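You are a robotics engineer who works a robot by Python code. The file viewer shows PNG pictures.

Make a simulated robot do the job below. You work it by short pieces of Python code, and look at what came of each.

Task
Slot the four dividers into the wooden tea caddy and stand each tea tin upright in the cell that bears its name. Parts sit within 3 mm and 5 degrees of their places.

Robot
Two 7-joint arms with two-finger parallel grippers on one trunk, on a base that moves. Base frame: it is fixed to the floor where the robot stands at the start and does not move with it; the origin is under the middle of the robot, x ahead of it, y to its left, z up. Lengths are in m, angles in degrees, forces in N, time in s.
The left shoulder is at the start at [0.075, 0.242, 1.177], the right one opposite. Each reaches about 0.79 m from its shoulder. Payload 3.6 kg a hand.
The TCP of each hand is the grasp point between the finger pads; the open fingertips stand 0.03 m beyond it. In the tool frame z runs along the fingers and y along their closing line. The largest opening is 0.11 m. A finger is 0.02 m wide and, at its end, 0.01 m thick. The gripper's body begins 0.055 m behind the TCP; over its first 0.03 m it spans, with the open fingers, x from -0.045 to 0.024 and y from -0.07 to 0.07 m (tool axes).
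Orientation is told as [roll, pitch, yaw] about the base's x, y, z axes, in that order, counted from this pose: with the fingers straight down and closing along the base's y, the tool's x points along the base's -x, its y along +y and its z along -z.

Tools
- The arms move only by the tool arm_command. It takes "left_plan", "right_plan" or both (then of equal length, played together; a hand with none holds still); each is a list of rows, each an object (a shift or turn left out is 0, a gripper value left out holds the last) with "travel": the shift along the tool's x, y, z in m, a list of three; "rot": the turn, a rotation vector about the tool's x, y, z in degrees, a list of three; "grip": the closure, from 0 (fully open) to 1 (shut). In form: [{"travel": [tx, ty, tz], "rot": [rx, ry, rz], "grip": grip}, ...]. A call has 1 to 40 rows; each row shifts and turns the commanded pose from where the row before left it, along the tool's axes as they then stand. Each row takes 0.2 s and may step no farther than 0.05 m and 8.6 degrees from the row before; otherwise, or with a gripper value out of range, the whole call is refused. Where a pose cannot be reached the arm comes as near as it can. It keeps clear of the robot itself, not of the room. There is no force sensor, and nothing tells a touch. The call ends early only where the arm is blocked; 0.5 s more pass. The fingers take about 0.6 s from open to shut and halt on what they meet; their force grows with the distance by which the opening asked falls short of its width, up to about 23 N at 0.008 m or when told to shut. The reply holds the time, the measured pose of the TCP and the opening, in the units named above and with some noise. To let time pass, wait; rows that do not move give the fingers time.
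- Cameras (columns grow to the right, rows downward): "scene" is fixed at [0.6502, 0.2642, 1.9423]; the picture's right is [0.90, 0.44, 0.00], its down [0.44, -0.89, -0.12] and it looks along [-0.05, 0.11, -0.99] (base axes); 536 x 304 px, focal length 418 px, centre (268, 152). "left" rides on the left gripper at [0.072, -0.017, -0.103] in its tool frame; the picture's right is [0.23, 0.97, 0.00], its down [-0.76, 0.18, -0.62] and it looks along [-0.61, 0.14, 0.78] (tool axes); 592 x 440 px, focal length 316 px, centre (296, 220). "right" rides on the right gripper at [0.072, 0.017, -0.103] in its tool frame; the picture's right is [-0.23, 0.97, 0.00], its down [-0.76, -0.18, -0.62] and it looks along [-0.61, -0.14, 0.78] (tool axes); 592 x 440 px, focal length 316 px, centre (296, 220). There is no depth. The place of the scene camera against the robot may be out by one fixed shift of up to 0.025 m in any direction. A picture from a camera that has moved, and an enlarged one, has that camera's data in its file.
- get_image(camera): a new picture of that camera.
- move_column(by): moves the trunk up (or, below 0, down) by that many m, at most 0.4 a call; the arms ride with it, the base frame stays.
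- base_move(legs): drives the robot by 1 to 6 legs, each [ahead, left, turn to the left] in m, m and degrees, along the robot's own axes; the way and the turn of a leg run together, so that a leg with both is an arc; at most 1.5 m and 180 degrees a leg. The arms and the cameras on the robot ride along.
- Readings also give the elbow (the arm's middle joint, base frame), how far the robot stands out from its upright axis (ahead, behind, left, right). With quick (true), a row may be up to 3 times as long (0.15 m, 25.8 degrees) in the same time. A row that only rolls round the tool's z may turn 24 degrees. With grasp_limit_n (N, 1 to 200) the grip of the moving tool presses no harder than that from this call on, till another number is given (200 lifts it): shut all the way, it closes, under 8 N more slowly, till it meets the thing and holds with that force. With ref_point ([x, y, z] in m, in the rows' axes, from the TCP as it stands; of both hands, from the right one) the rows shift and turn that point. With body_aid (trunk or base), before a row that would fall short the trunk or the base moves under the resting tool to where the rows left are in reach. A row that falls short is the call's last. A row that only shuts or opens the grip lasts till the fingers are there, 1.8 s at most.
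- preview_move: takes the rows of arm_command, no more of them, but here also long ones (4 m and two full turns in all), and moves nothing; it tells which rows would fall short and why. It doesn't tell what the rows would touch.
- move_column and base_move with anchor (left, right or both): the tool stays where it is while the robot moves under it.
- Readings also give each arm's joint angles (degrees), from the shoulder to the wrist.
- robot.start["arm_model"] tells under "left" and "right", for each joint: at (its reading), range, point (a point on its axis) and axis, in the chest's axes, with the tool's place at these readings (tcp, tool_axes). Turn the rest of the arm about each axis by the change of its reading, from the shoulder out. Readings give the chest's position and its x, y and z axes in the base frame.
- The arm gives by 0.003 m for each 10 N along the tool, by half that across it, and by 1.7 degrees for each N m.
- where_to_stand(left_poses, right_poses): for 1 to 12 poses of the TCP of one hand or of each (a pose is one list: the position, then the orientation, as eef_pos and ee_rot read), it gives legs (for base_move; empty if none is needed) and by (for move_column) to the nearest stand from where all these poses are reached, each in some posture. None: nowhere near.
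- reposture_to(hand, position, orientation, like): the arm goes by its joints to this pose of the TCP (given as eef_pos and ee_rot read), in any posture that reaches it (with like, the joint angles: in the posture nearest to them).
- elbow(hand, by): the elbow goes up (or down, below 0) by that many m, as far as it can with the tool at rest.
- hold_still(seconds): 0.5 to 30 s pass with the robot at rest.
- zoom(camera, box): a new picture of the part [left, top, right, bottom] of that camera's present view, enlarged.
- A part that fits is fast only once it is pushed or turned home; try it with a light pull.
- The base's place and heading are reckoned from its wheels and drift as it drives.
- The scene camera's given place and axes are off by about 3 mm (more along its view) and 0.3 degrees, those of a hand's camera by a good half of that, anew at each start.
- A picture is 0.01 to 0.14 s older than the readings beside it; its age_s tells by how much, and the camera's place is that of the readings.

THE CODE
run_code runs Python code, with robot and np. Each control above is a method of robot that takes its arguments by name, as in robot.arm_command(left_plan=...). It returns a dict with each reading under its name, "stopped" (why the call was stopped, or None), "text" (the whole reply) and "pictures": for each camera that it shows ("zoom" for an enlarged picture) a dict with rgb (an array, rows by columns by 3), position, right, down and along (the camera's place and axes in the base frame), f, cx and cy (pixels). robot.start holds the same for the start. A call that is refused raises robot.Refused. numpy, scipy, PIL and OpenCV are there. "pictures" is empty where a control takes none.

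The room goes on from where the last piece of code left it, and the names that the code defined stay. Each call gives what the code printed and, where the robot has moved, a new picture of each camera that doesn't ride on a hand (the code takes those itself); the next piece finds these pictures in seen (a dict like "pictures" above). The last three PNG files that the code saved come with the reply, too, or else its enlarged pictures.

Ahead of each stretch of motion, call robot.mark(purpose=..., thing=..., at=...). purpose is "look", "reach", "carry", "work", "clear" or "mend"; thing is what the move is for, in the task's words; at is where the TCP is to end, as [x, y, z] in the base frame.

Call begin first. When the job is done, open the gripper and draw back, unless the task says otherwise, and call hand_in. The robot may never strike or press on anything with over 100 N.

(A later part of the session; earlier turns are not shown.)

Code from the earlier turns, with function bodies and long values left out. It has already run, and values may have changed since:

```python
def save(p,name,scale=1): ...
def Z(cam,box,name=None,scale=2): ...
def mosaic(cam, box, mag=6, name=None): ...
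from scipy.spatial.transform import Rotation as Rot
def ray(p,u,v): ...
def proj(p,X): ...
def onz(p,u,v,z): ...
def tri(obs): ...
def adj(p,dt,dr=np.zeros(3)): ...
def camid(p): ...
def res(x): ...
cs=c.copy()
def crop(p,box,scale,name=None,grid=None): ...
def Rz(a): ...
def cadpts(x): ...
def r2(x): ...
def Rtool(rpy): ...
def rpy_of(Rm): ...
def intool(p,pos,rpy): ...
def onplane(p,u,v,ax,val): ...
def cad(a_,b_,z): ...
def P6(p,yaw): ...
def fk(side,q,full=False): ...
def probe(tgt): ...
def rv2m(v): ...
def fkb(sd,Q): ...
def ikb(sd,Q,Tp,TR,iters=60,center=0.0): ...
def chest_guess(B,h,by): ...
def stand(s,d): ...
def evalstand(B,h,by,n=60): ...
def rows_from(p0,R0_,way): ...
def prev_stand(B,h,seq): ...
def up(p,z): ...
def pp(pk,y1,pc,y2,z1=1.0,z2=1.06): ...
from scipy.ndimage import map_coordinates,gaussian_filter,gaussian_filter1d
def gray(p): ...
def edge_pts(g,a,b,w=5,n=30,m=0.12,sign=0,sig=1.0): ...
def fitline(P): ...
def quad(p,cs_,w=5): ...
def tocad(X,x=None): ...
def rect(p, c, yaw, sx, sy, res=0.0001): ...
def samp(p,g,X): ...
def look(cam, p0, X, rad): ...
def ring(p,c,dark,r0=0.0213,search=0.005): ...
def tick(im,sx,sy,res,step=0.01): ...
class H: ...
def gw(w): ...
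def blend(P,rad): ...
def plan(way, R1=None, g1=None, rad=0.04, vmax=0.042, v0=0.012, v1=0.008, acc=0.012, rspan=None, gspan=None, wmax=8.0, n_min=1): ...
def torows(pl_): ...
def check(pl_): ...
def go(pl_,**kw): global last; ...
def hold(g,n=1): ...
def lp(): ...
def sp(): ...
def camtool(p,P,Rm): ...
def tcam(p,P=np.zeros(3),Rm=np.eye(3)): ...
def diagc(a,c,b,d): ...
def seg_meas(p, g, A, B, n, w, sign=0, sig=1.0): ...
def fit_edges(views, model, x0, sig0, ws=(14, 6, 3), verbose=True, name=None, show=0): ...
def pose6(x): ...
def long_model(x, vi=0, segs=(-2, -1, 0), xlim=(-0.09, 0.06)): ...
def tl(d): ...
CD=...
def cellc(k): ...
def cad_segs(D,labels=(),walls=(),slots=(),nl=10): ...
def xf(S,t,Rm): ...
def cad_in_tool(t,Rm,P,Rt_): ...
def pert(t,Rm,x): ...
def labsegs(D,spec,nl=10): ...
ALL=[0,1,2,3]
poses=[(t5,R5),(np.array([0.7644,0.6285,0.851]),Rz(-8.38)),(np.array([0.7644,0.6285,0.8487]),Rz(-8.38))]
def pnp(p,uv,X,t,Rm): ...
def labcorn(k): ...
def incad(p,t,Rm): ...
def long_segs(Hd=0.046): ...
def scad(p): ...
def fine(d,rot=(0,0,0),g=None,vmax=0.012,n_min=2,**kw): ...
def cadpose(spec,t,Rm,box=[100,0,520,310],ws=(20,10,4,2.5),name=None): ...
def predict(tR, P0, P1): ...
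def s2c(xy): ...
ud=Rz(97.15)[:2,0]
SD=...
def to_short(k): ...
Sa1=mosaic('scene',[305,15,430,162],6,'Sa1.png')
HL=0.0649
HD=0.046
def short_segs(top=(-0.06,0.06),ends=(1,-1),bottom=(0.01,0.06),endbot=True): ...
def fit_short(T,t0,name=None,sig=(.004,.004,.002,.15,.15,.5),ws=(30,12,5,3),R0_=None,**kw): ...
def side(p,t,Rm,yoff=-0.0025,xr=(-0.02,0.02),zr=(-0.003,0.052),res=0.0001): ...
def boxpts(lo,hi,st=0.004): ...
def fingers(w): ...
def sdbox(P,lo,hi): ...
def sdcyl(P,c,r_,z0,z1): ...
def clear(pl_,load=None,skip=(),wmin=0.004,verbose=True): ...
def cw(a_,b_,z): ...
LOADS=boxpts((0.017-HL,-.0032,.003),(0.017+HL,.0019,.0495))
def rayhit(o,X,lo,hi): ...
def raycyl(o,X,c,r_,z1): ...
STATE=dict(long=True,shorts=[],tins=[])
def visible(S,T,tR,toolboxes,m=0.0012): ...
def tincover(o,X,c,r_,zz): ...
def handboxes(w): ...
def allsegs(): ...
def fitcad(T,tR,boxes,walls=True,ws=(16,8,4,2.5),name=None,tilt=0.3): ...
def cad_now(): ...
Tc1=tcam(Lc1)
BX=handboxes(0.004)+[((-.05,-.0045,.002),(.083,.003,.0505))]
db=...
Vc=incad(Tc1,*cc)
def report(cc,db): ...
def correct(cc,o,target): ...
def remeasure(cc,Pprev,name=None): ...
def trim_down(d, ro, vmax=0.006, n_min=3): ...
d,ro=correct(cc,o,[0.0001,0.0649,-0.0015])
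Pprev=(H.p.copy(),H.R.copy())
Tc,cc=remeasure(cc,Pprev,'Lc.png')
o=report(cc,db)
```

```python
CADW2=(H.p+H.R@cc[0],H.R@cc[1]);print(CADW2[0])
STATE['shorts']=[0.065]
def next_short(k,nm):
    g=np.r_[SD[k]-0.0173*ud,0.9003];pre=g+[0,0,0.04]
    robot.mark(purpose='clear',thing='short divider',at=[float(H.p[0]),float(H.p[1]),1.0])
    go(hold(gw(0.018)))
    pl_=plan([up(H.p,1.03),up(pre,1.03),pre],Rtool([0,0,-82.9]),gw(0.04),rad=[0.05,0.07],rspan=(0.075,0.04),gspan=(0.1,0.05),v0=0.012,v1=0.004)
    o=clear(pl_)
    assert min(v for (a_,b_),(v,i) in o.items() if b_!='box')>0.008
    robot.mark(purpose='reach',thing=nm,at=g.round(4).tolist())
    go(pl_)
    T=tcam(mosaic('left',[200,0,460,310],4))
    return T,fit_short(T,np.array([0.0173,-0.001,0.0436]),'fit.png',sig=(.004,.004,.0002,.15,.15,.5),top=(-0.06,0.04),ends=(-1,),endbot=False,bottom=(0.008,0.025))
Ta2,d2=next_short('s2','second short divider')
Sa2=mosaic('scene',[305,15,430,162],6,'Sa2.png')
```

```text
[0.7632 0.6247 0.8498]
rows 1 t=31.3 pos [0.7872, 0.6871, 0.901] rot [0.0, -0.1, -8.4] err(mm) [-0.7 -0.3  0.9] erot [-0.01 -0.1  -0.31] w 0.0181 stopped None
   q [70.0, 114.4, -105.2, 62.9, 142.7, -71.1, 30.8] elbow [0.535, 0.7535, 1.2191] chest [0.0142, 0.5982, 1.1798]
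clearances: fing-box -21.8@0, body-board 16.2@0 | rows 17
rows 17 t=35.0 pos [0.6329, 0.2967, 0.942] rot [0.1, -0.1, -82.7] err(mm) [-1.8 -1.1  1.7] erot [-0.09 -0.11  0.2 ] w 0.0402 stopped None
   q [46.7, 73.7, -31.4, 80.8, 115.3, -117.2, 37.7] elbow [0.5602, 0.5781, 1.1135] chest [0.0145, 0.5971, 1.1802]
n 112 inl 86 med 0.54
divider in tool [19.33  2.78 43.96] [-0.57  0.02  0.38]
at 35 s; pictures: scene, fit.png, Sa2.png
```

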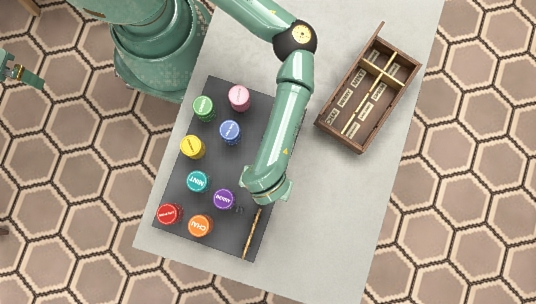

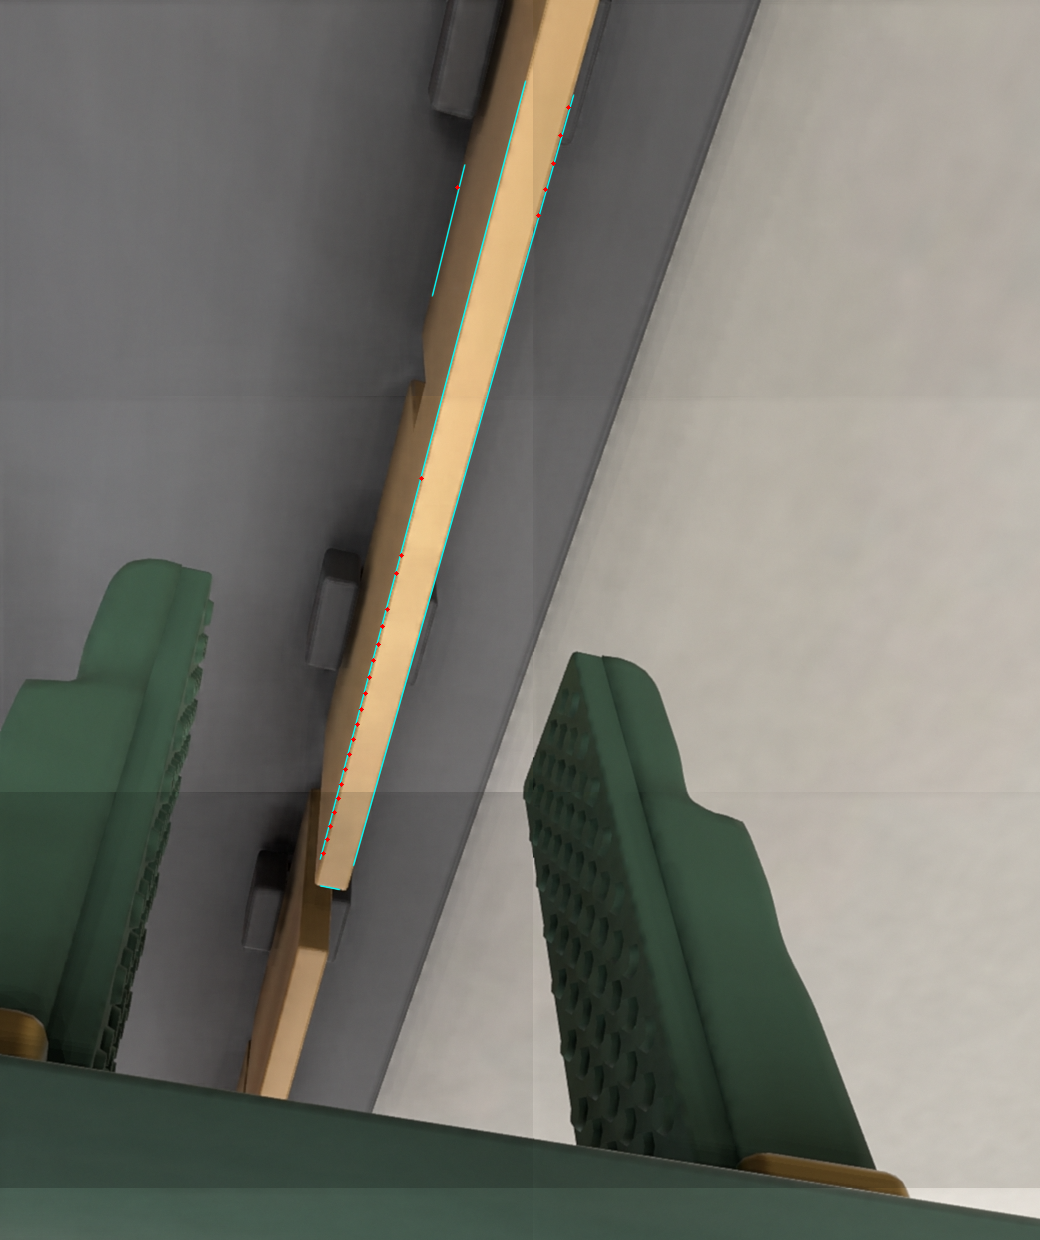

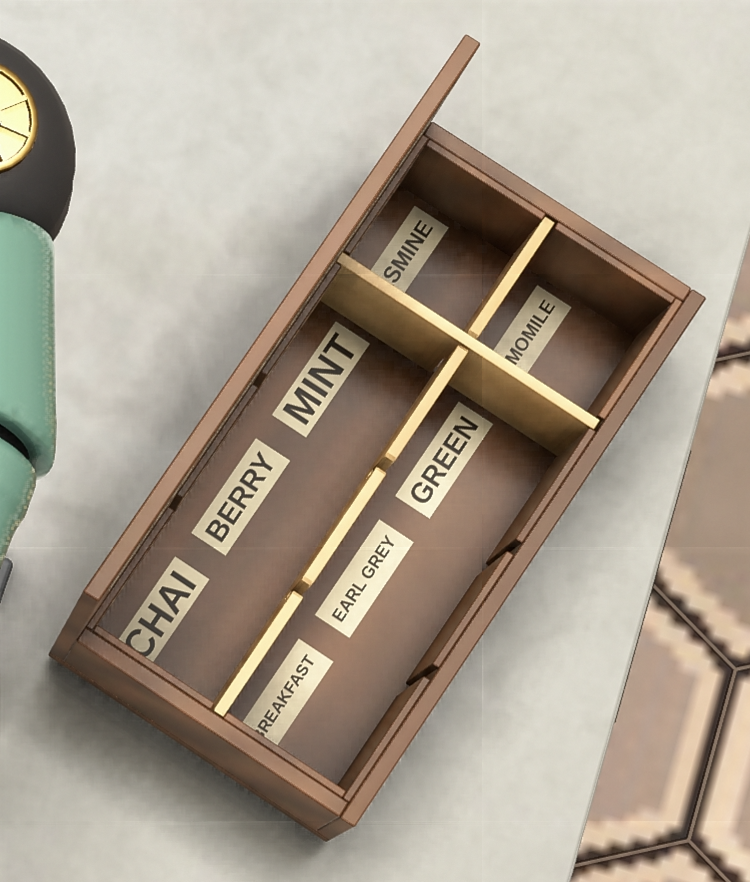

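```python
def grip_short(d_):
    dd=d_[0]-np.array([0.0173,-0.0008,0.0033]);yw=np.degrees(Rot.from_matrix(d_[1]).as_rotvec())[2]
    dd[1]-=np.radians(yw)*0.0173
    pl_=plan([tl([dd[0],dd[1],0.02]),tl(dd)],H.R@rv2m(np.radians([0,0,yw])),gw(0.016),rad=0.01,vmax=0.02,v0=0.008,v1=0.004,acc=0.008)
    pl_+=[(pl_[-1][0],pl_[-1][1],1.0)]
    print({k:v for k,v in robot.preview_move(left_plan=torows(pl_)).items()})
    go(pl_)
    T=tcam(mosaic('left',[200,0,460,310],4,'Lb.png'));Zb=tcam(Z('left',[262,95,330,165],'Zb.png',1.5))
    return T,Zb
Tb2,Zb2=grip_short(d2)
```

```text
{'stopped': None, 'text': 'every row is in reach', 'every row is in reach': '', 'pictures': {}}
rows 5 t=36.7 pos [0.637, 0.2992, 0.9011] rot [-0.2, 0.1, -83.1] err(mm) [-0.9 -1.   1.5] erot [0.08 0.21 0.18] w 0.0041 stopped None
   q [41.9, 72.1, -31.0, 78.2, 110.5, -109.9, 31.6] elbow [0.557, 0.579, 1.0989] chest [0.0142, 0.597, 1.1802]
at 37 s; pictures: scene, Lb.png, Zb.png
```

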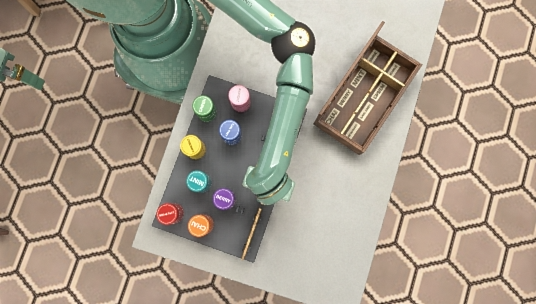

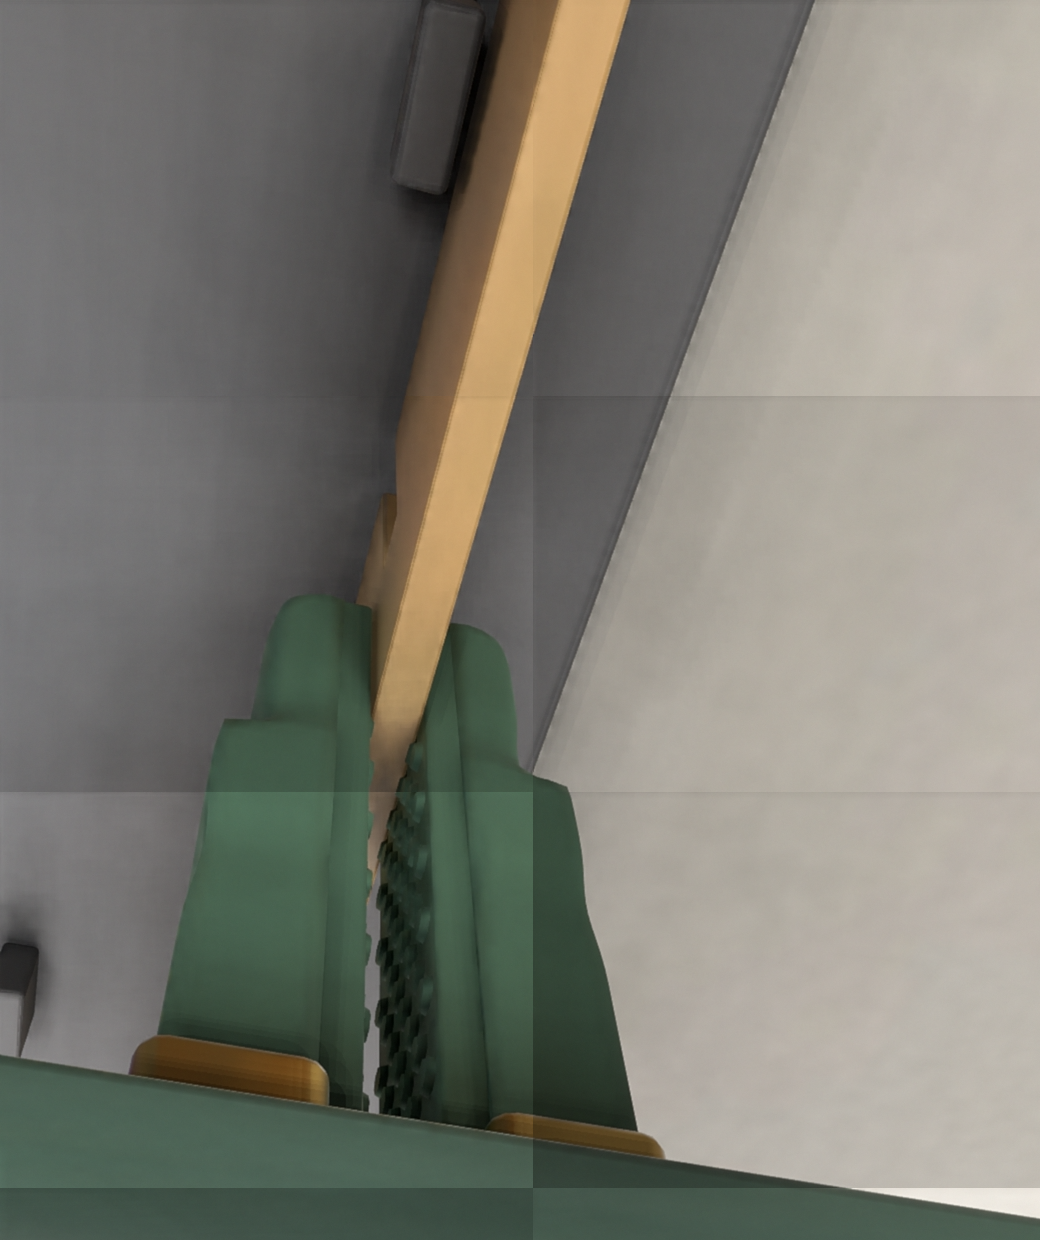

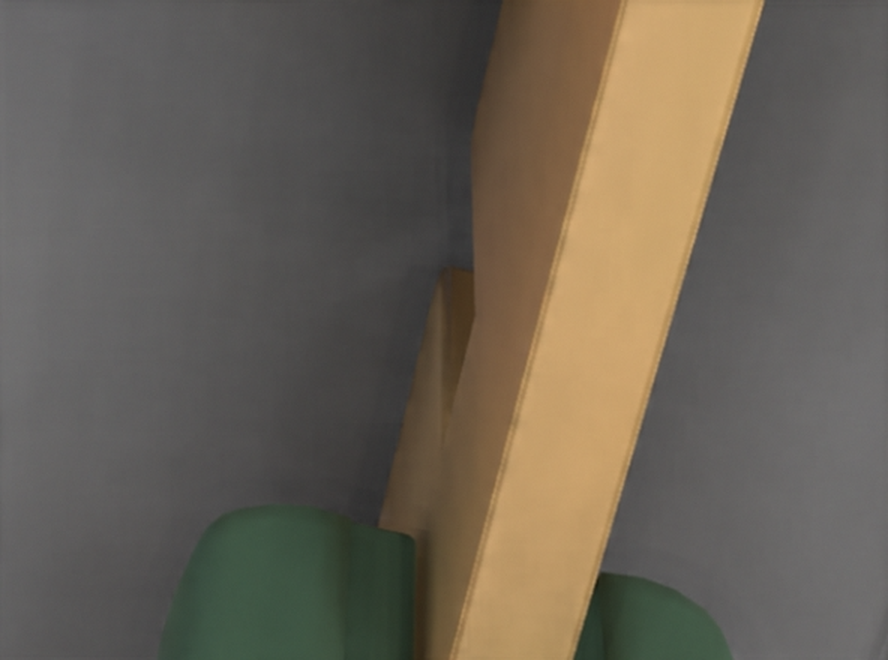

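```python
CADW=(np.array([0.7617,0.6243,0.8515]),Rz(-8.2))
def carry_short(b_,nm,xin):
    tgt=cw(xin+0.005,b_+0.0008,0.957)
    pl_=plan([up(H.p,1.05),cw(xin+0.014,b_-0.065,1.05),cw(xin+0.012,b_+0.0008,1.05),tgt],Rtool([0,0,-8.35]),None,rad=[0.1,0.033,0.033],rspan=(0.06,0.11),v0=0.008,v1=0.004,acc=0.01)
    o=clear(pl_,LOADS);assert min(v for (a_,b_),(v,i) in o.items())>0.004
    robot.mark(purpose='carry',thing=nm,at=cw(xin,b_,0.901).round(4).tolist())
    go(pl_)
    T=tcam(mosaic('left',[60,0,560,310],3))
    cc=fitcad(T,cad_now(),BX,walls=False,ws=(24,10,4,2.5),name='fit.png')
    db=fit_short(T,np.array([xin,-0.0008,0.0037]),sig=(.00005,.002,.00005,.15,.05,.5),ws=(10,5,3),top=(-0.008,0.045),ends=(),endbot=False,bottom=(0.008,0.045))
    return T,cc,db
xin=onplane(Zb2,460/1.5,268/1.5,2,0.0497)[0]+0.0031;print(xin)
Tc,cc,db=carry_short(0.0,'second short divider',xin);o=report(cc,db)
Sc2=mosaic('scene',[330,45,420,120],10,'Sc2.png')
Vc=incad(Tc,*cc);save(tick(rect(Vc,[0,0.0,0.046],90,0.08,0.01,0.0001),0.08,0.01,0.0001),'dv.png')
```

```text
0.01637462319664621
clearances: load-board 5.4@17, load-box 9.5@17 | rows 18
rows 18 t=40.7 pos [0.7832, 0.6224, 0.9602] rot [0.1, -0.2, -8.4] err(mm) [0.2 0.4 3.2] erot [ 0.07 -0.21 -0.05] w 0.0041 stopped None
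   q [66.0, 115.3, -86.9, 69.3, 137.3, -83.4, 47.4] elbow [0.5354, 0.7427, 1.233] chest [0.013, 0.5974, 1.1784]
n 202 inl 202 med 0.06
n 98 inl 67 med 0.26
divider in tool [16.37 -0.93  3.72] [-0.32 -0.01  0.09]
near/mid/far (a,b,z) [[-60.2, 0.54, 55.63], [4.7, 0.17, 55.67], [69.6, -0.21, 55.7]]
at 41 s; pictures: scene, fit.png, Sc2.png, dv.png
```

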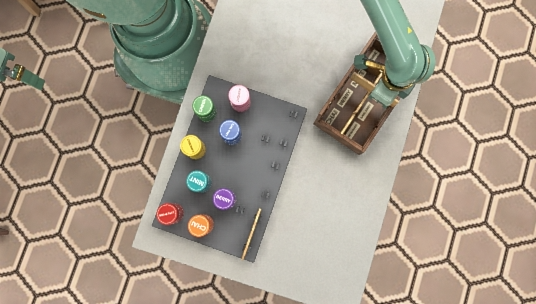

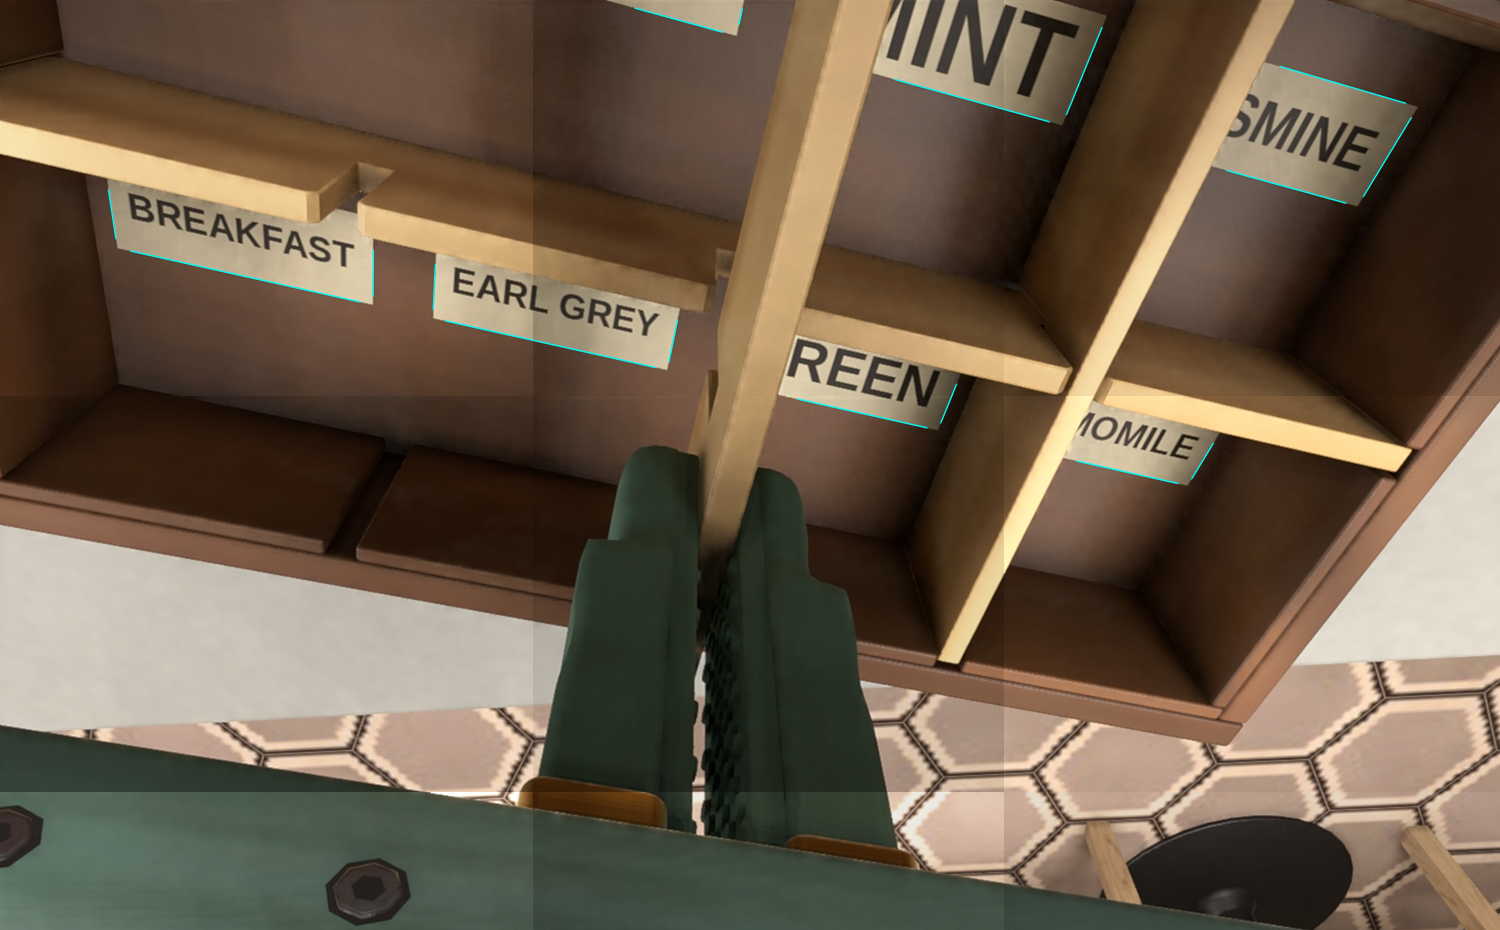

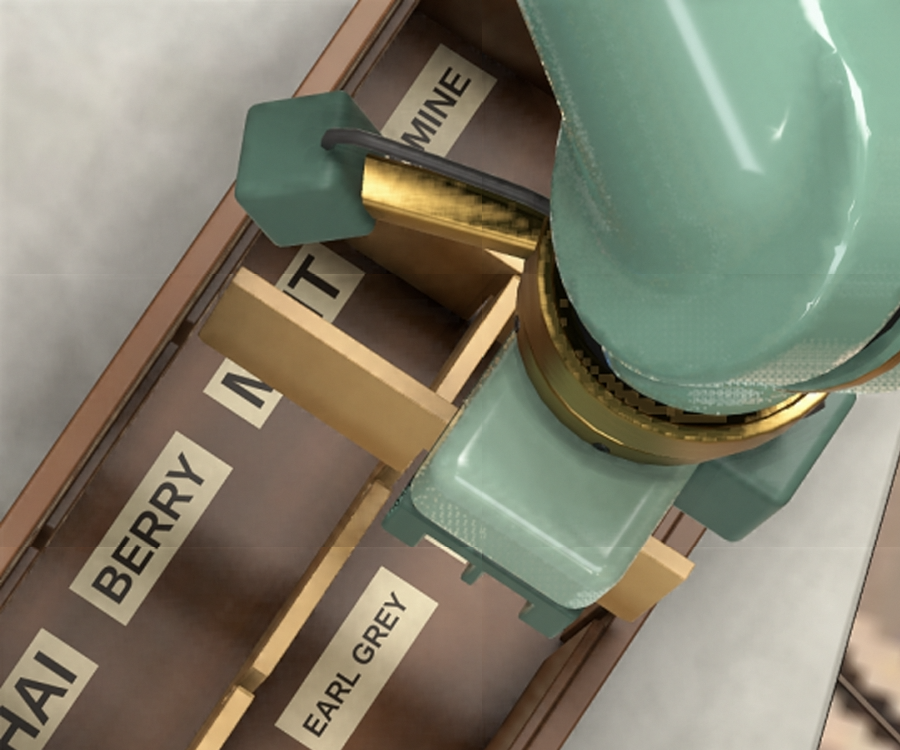

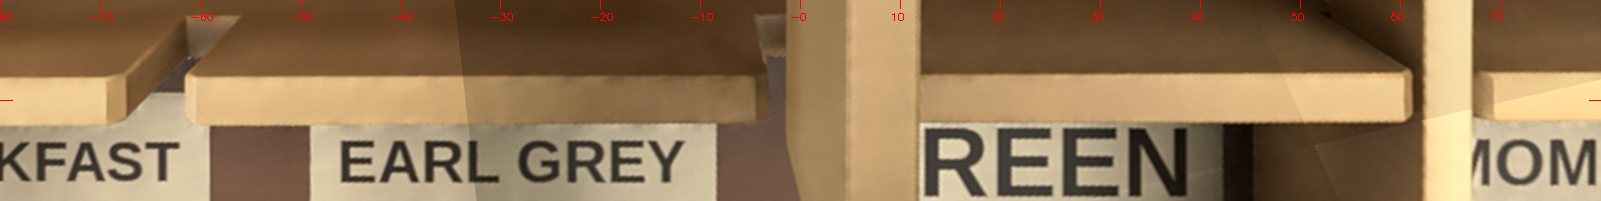

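```python
d,ro=correct(cc,o,[0.0002,0.0001,0.0495]);print(d*1000,ro)
Pprev=(H.p.copy(),H.R.copy())
r=go(fine(d,ro))
Tc,cc=remeasure(cc,Pprev);o=report(cc,db)
Sc2=mosaic('scene',[345,65,405,115],12,'Sc2.png')
```

```text
[ 4.5031 -0.0633  6.1644] (0, 0, np.float64(-0.32963999269304217))
rows 2 t=41.3 pos [0.7797, 0.6226, 0.9522] rot [0.1, -0.2, -8.0] err(mm) [ 1.2 -0.   1.4] erot [ 0.07 -0.21  0.02] w 0.0041 stopped None
   q [66.1, 115.6, -88.2, 70.7, 136.8, -81.5, 47.9] elbow [0.5318, 0.7471, 1.2375] chest [0.013, 0.5973, 1.1784]
n 217 inl 217 med 0.06
near/mid/far (a,b,z) [[-64.32, -0.77, 48.56], [0.58, -0.61, 48.61], [65.48, -0.44, 48.67]]
at 41 s; pictures: scene, Sc2.png
```

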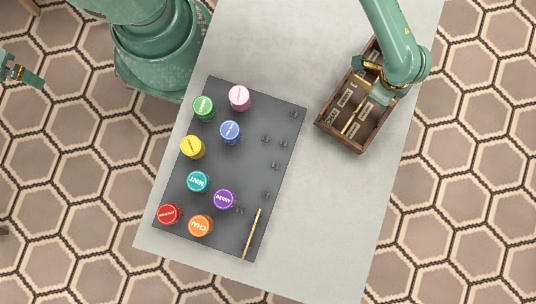

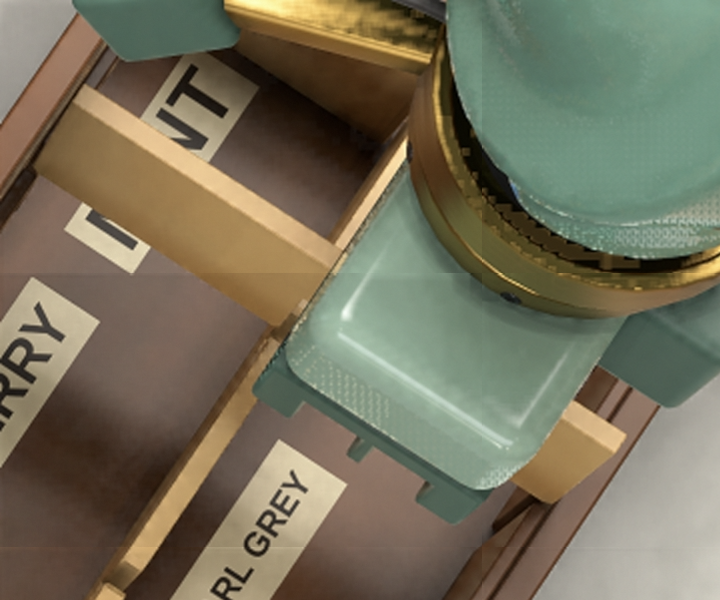

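```python
d,ro=correct(cc,o,[0.0001,0.0001,0.0405]);d[:2]*=0.7;ro=(0,0,ro[2]*0.6);print(d*1000,ro)
Pprev=(H.p.copy(),H.R.copy())
r=go(trim_down(d,ro))
Tc,cc=remeasure(cc,Pprev,'Lc.png');o=report(cc,db)
Sc2=mosaic('scene',[345,65,405,115],12,'Sc2.png')
```

```text
[0.3399 0.5139 8.1114] (0, 0, np.float64(0.08698319296370849))
rows 3 t=42.4 pos [0.7789, 0.623, 0.9471] rot [0.1, 0.0, -7.9] err(mm) [ 0.7 -0.2  4.4] erot [ 0.1  -0.01  0.21] w 0.0041 stopped None
   q [66.3, 115.0, -89.2, 70.2, 136.9, -80.8, 47.3] elbow [0.536, 0.7439, 1.2325] chest [0.013, 0.5974, 1.1784]
n 217 inl 217 med 0.07
near/mid/far (a,b,z) [[-64.05, -0.82, 42.82], [0.85, -0.61, 42.63], [65.75, -0.4, 42.44]]
at 42 s; pictures: scene, Lc.png, Sc2.png
```

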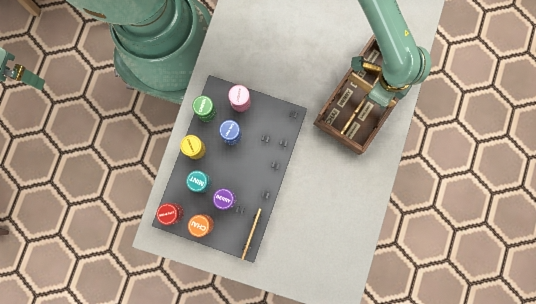

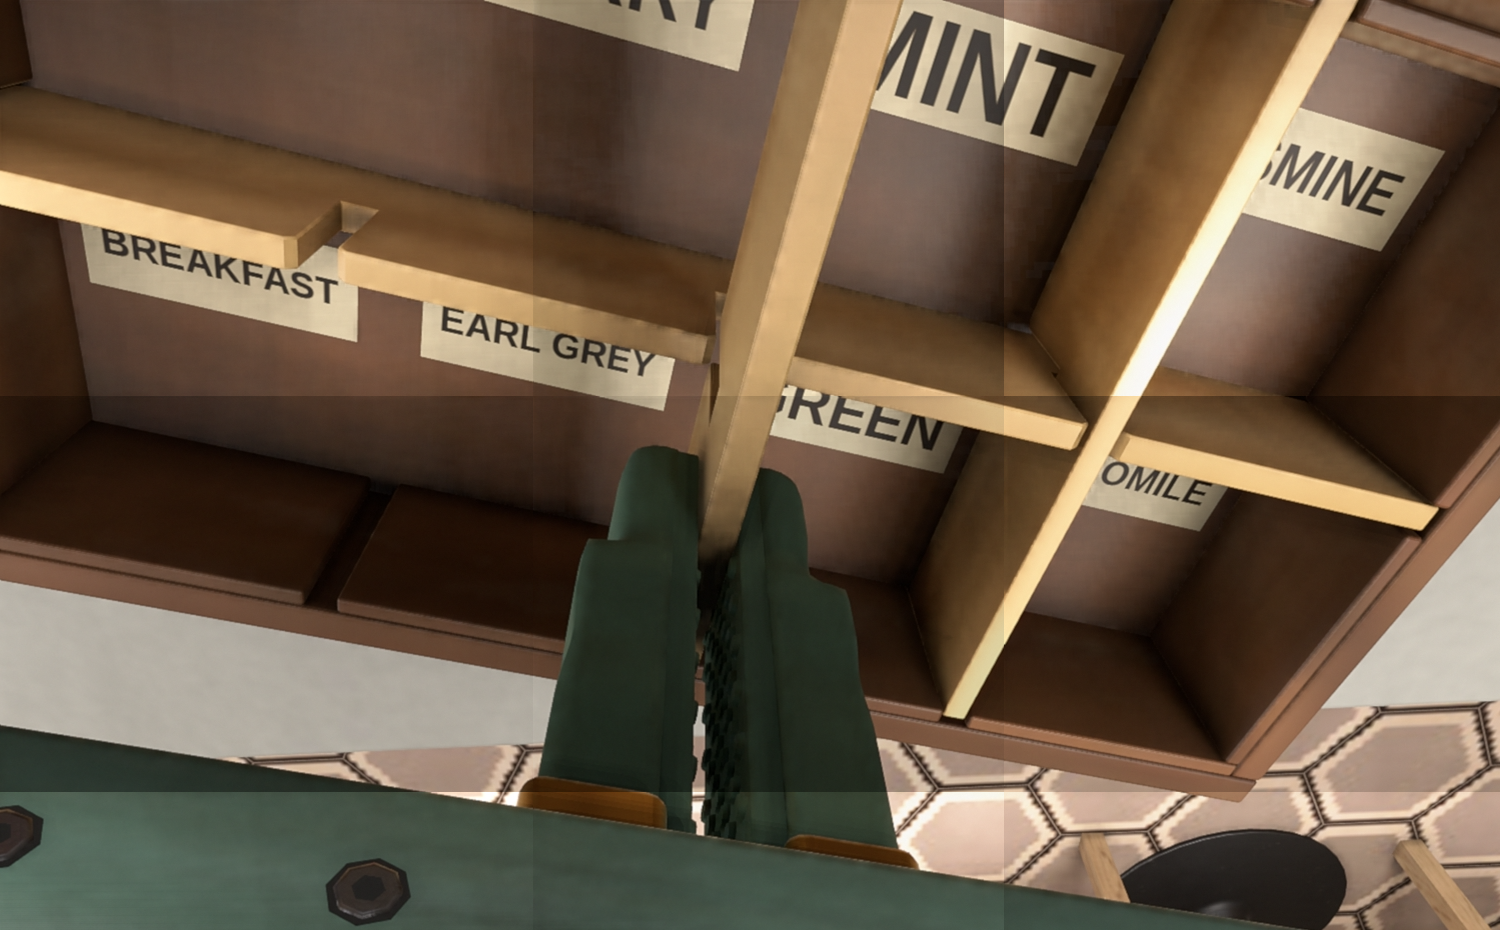

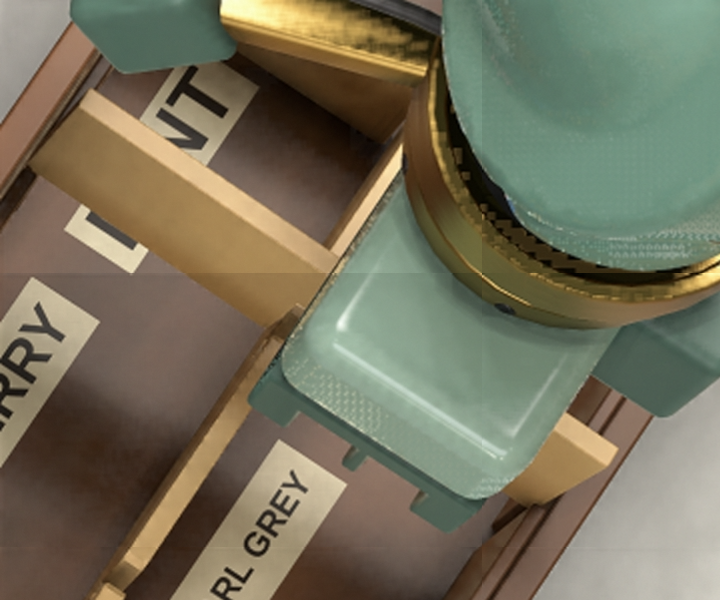

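```python
def inhand_segs(h=0.00243,hb=0.0025):
    V=lambda *a:np.array(a,float)
    return [(V(-.008,-h,0),V(.045,-h,0),40,V(0,0,0)),(V(-.008,h,0),V(.045,h,0),40,V(0,0,0)),(V(.008,-hb,HD),V(.045,-hb,HD),20,V(0,0,0))]
Tz=tcam(mosaic('left',[270,0,380,215],6))
def edges_y(T,db):
    im=rect(T,[0.035,0,db[0][2]],0,0.03,0.012,0.00005);g=gaussian_filter(im.astype(float)@[.3,.5,.2],(1.5,12));o=[]
    for xx in (0.012,0.025,0.04,0.055):
        col=g[:,int((xx-0.005)/0.00005)];d_=np.gradient(col);ys=0.012-np.arange(len(col))*0.00005
        m1=(ys>0.001)&(ys<0.003);m2=(ys>-0.0038)&(ys<-0.002)
        o.append((ys[m1][np.argmax(d_[m1])]*1000,ys[m2][np.argmin(d_[m2])]*1000))
    return im,np.array(o)
i0,e0=edges_y(Tb2,db);i1,e1=edges_y(Tz,db);print(e0.T,e1.T)
dz=(106.7*(e0+17)/(e1+17)-106.7);print('dz',dz.T)
save(np.vstack([tick(i,0.03,0.012,0.00005) for i in(i0,i1)]),'dv.png')
Zb=tcam(Z('left',[262,95,330,165],'Zb.png',1.5))
Sf=mosaic('scene',[305,15,430,162],6)
def scene_cad(p,spec,tR):
    q=adj(p,cs[0,:3],cs[0,3:]);x=fit_edges([q],lambda x,vi:xf(labsegs(CD,spec),*pert(*tR,np.r_[x[:2],0,0,0,x[2]])),np.zeros(3),[.005,.005,.5],ws=(4,2.5));print('caddy moved',x[:2]*1000,x[2]);return pert(*tR,np.r_[x[:2],0,0,0,x[2]])
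ps2=scene_cad(Sf,{'berry':ALL,'earl':ALL,'chai':[3],'break':[3]},poses[2])
q=incad(adj(Sc2,cs[0,:3],cs[0,3:]),*ps2)
def onb(q,u,v,b_): return onplane(q,u,v,1,b_)*1000
print('near top',onb(q,84,103,-0.0008-0.0024),'near bottom',onb(q,30,163,-0.0008-0.0024),'far top',onb(q,607,464,-0.0004-0.0024))
```

```text
[[ 1.5   1.5   1.45  1.45]
 [-3.35 -3.4  -3.4  -3.4 ]] [[ 1.7   1.6   2.05  2.2 ]
 [-3.25 -3.1  -2.95 -2.8 ]]
dz [[-1.1412 -0.5737 -3.3606 -4.168 ]
 [-0.776  -2.3029 -3.4174 -4.5085]]
n 140 inl 140 med 0.06
caddy moved [-0.2984 -0.0269] 0.10831166680597568
near top [-62.5978  -3.2     96.0053] near bottom [-65.4097  -3.2     50.1112] far top [65.961  -2.8    86.5621]
at 42 s; pictures: dv.png, Zb.png
```

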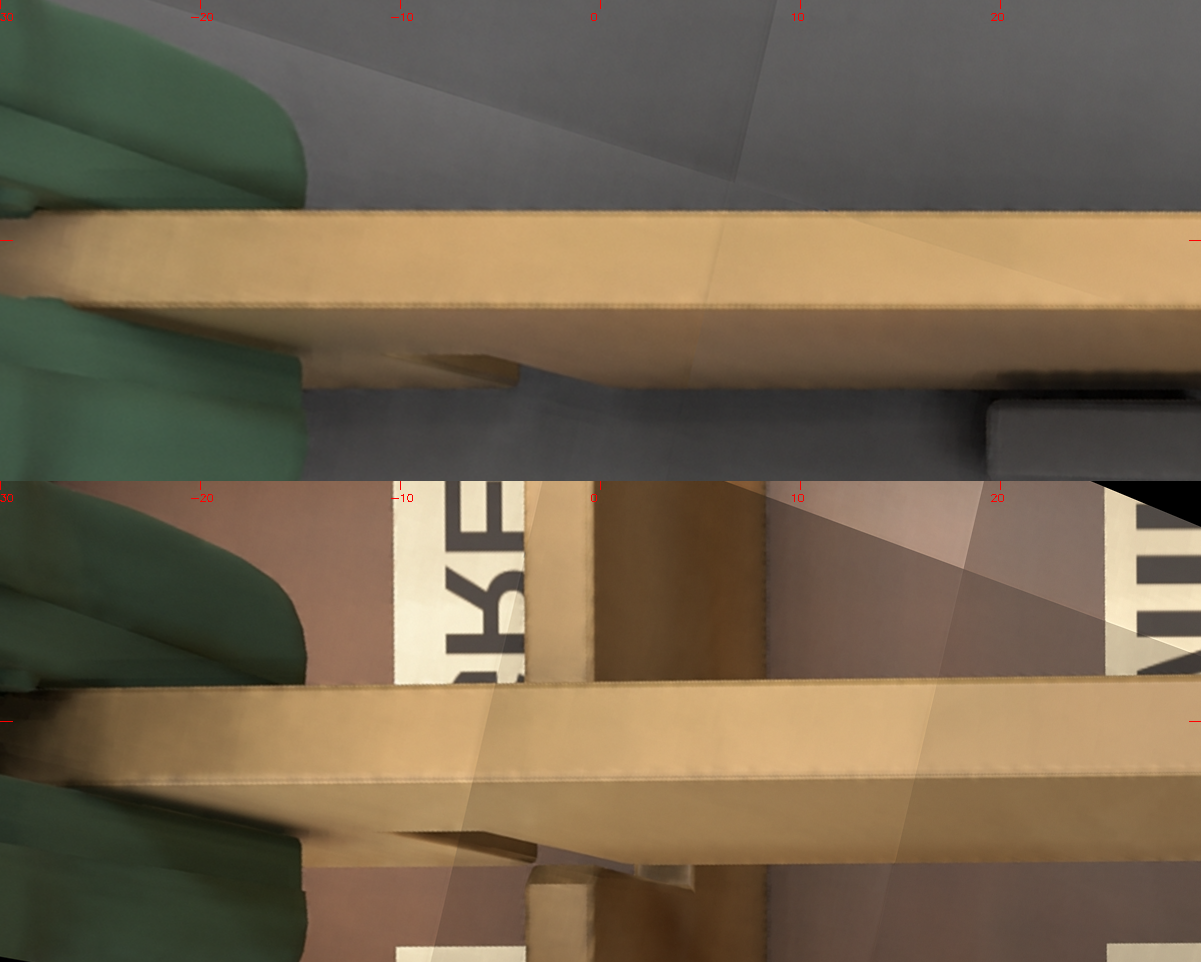

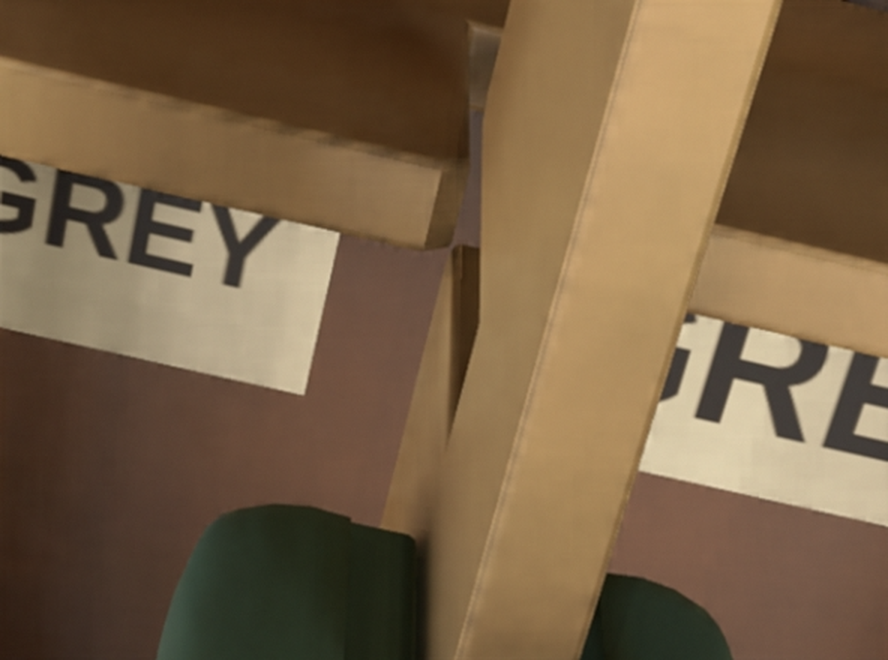

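```python
ps1=scene_cad(Sa2,{'berry':ALL,'earl':ALL,'mint':[0,1,2],'chai':[3],'break':[3]},poses[2])
ps0=scene_cad(Sa1,{'berry':ALL,'earl':ALL,'mint':ALL,'jas':ALL,'camo':ALL},poses[2])
q1=incad(adj(Sa2,cs[0,:3],cs[0,3:]),*ps1)
ims=[tick(rect(q1,[0,0.065,0.046],0,0.08,0.01,0.0001),0.08,0.01,0.0001)]
q=incad(adj(Sc2,cs[0,:3],cs[0,3:]),*ps2)
print('before: near bot',onb(q,37,165,-0.0008-0.0024),'near top',onb(q,77,99,-0.0008-0.0024),'far top',onb(q,618,447,-0.0004-0.0024),'far bot',onb(q,556,503,-0.0004-0.0024))
Sn=Z('scene',[342,68,362,84],'Sn.png',2);Sg=Z('scene',[382,95,402,111],'Sg.png',2)
Vc=incad(Tc,*cc);ims.append(tick(rect(Vc,[0,0.065,0.046],0,0.08,0.01,0.0001),0.08,0.01,0.0001))
save(np.vstack(ims),'dv.png')
```

```text
n 190 inl 190 med 0.05
caddy moved [-0.2907 -0.0194] 0.105596708997735
n 300 inl 300 med 0.05
caddy moved [-0.0255 -0.0829] 0.0003564446643619968
before: near bot [-63.9319  -3.2     51.4151] near top [-64.2285  -3.2     95.7346] far top [64.6059 -2.8    97.6802] far bot [65.7113 -2.8    51.7946]
at 42 s; pictures: Sn.png, Sg.png, dv.png
```

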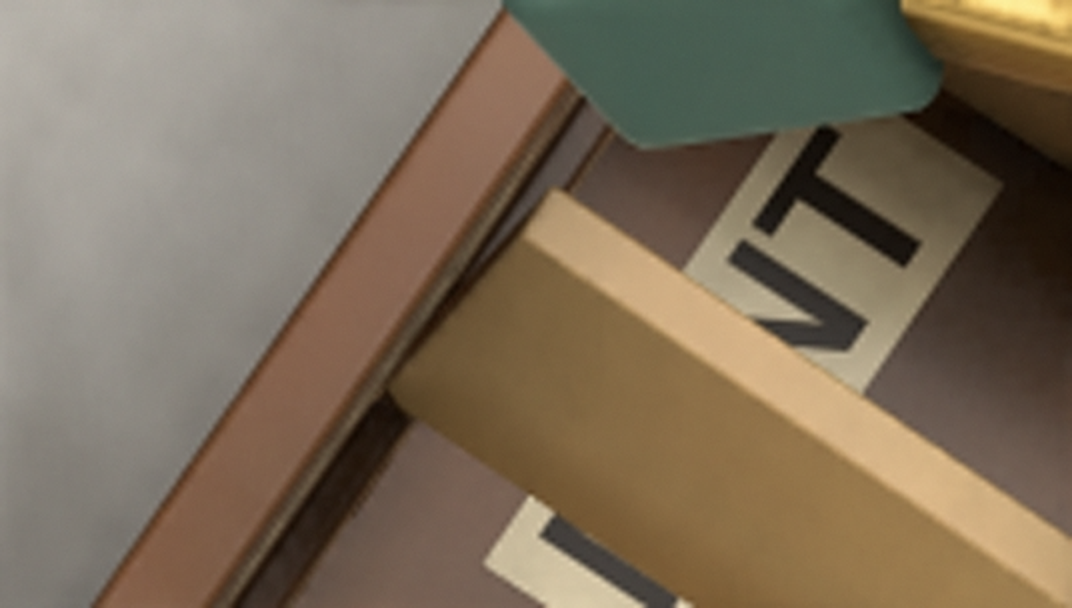

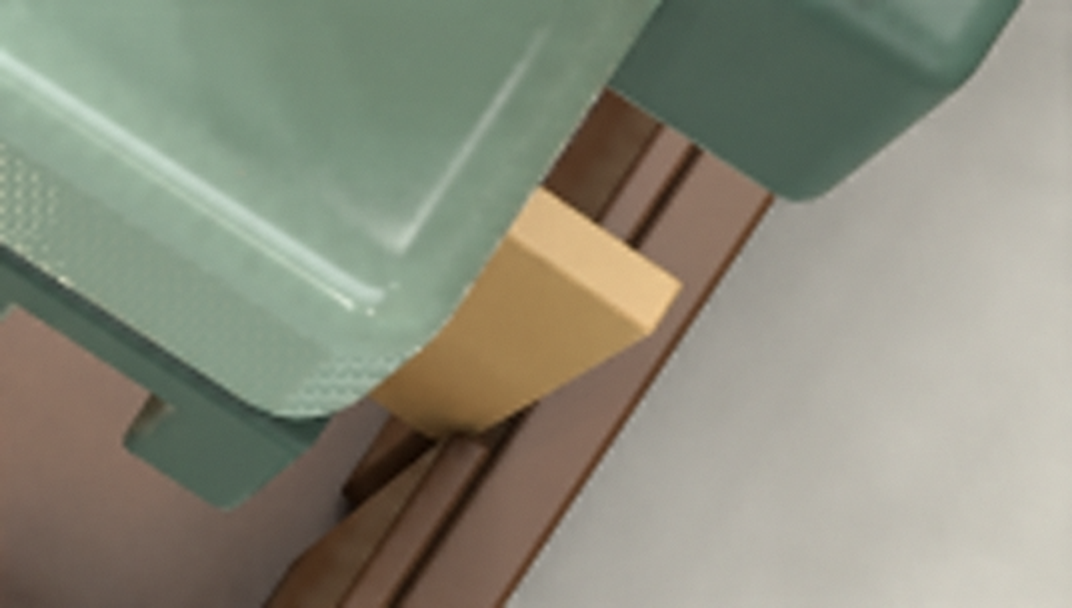

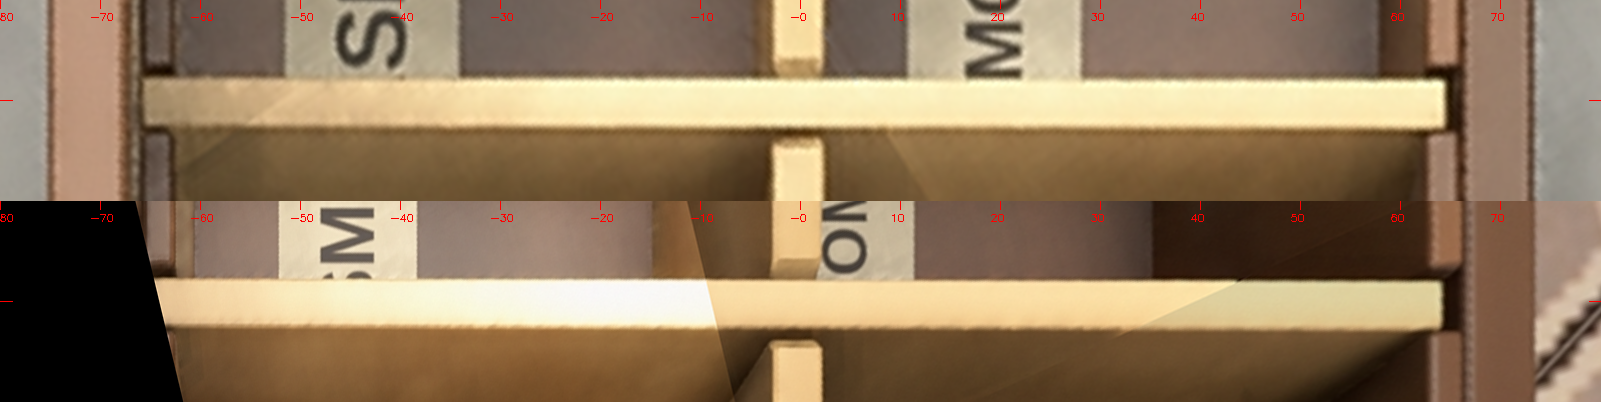

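```python
th=4.1
corner=np.array([0.0828,-0.0007,0.0437])
Rn=H.R@rv2m(np.radians([0,-th,0]))@rv2m(np.radians([0,0,0.1]))
pn=H.p+H.R@corner-Rn@corner+H.R@np.array([-0.0007,0.0006,-0.003])
print((H.R.T@(pn-H.p))*1000)
pl_=plan([pn],Rn,None,vmax=0.004,v0=0.003,v1=0.003,acc=0.003,n_min=3);clear(pl_)
robot.mark(purpose='mend',thing='second short divider',at=pn.round(4).tolist())
Pprev=(H.p.copy(),H.R.copy())
r=go(pl_)
BX=handboxes(0.004)+[((-.05,-.0045,-.005),(.087,.003,.0505))]
Tc,cc=remeasure(cc,Pprev,'Lc.png')
db=(np.array([0.0148,db[0][1],0.0025]),rv2m(np.radians([0,th,0]))@db[1]);o=report(cc,db)
Sn=Z('scene',[342,68,362,84],'Sn.png',2);Sg=Z('scene',[382,92,402,108],'Sg.png',2)
```

```text
[ 2.6352  0.4555 -8.8082]
clearances: fing-box 18.4@0 | rows 3
rows 3 t=43.6 pos [0.7759, 0.6245, 0.9534] rot [-0.2, -4.2, -8.2] err(mm) [0.2 0.5 1.9] erot [-0.22 -0.07 -0.01] w 0.0041 stopped None
   q [66.4, 118.7, -88.9, 76.6, 131.8, -75.0, 48.5] elbow [0.5249, 0.76, 1.2413] chest [0.013, 0.5974, 1.1784]
n 172 inl 172 med 0.05
near/mid/far (a,b,z) [[-65.02, 0.14, 49.43], [-0.12, -0.02, 49.45], [64.78, -0.17, 49.48]]
at 44 s; pictures: scene, Lc.png, Sn.png, Sg.png
```

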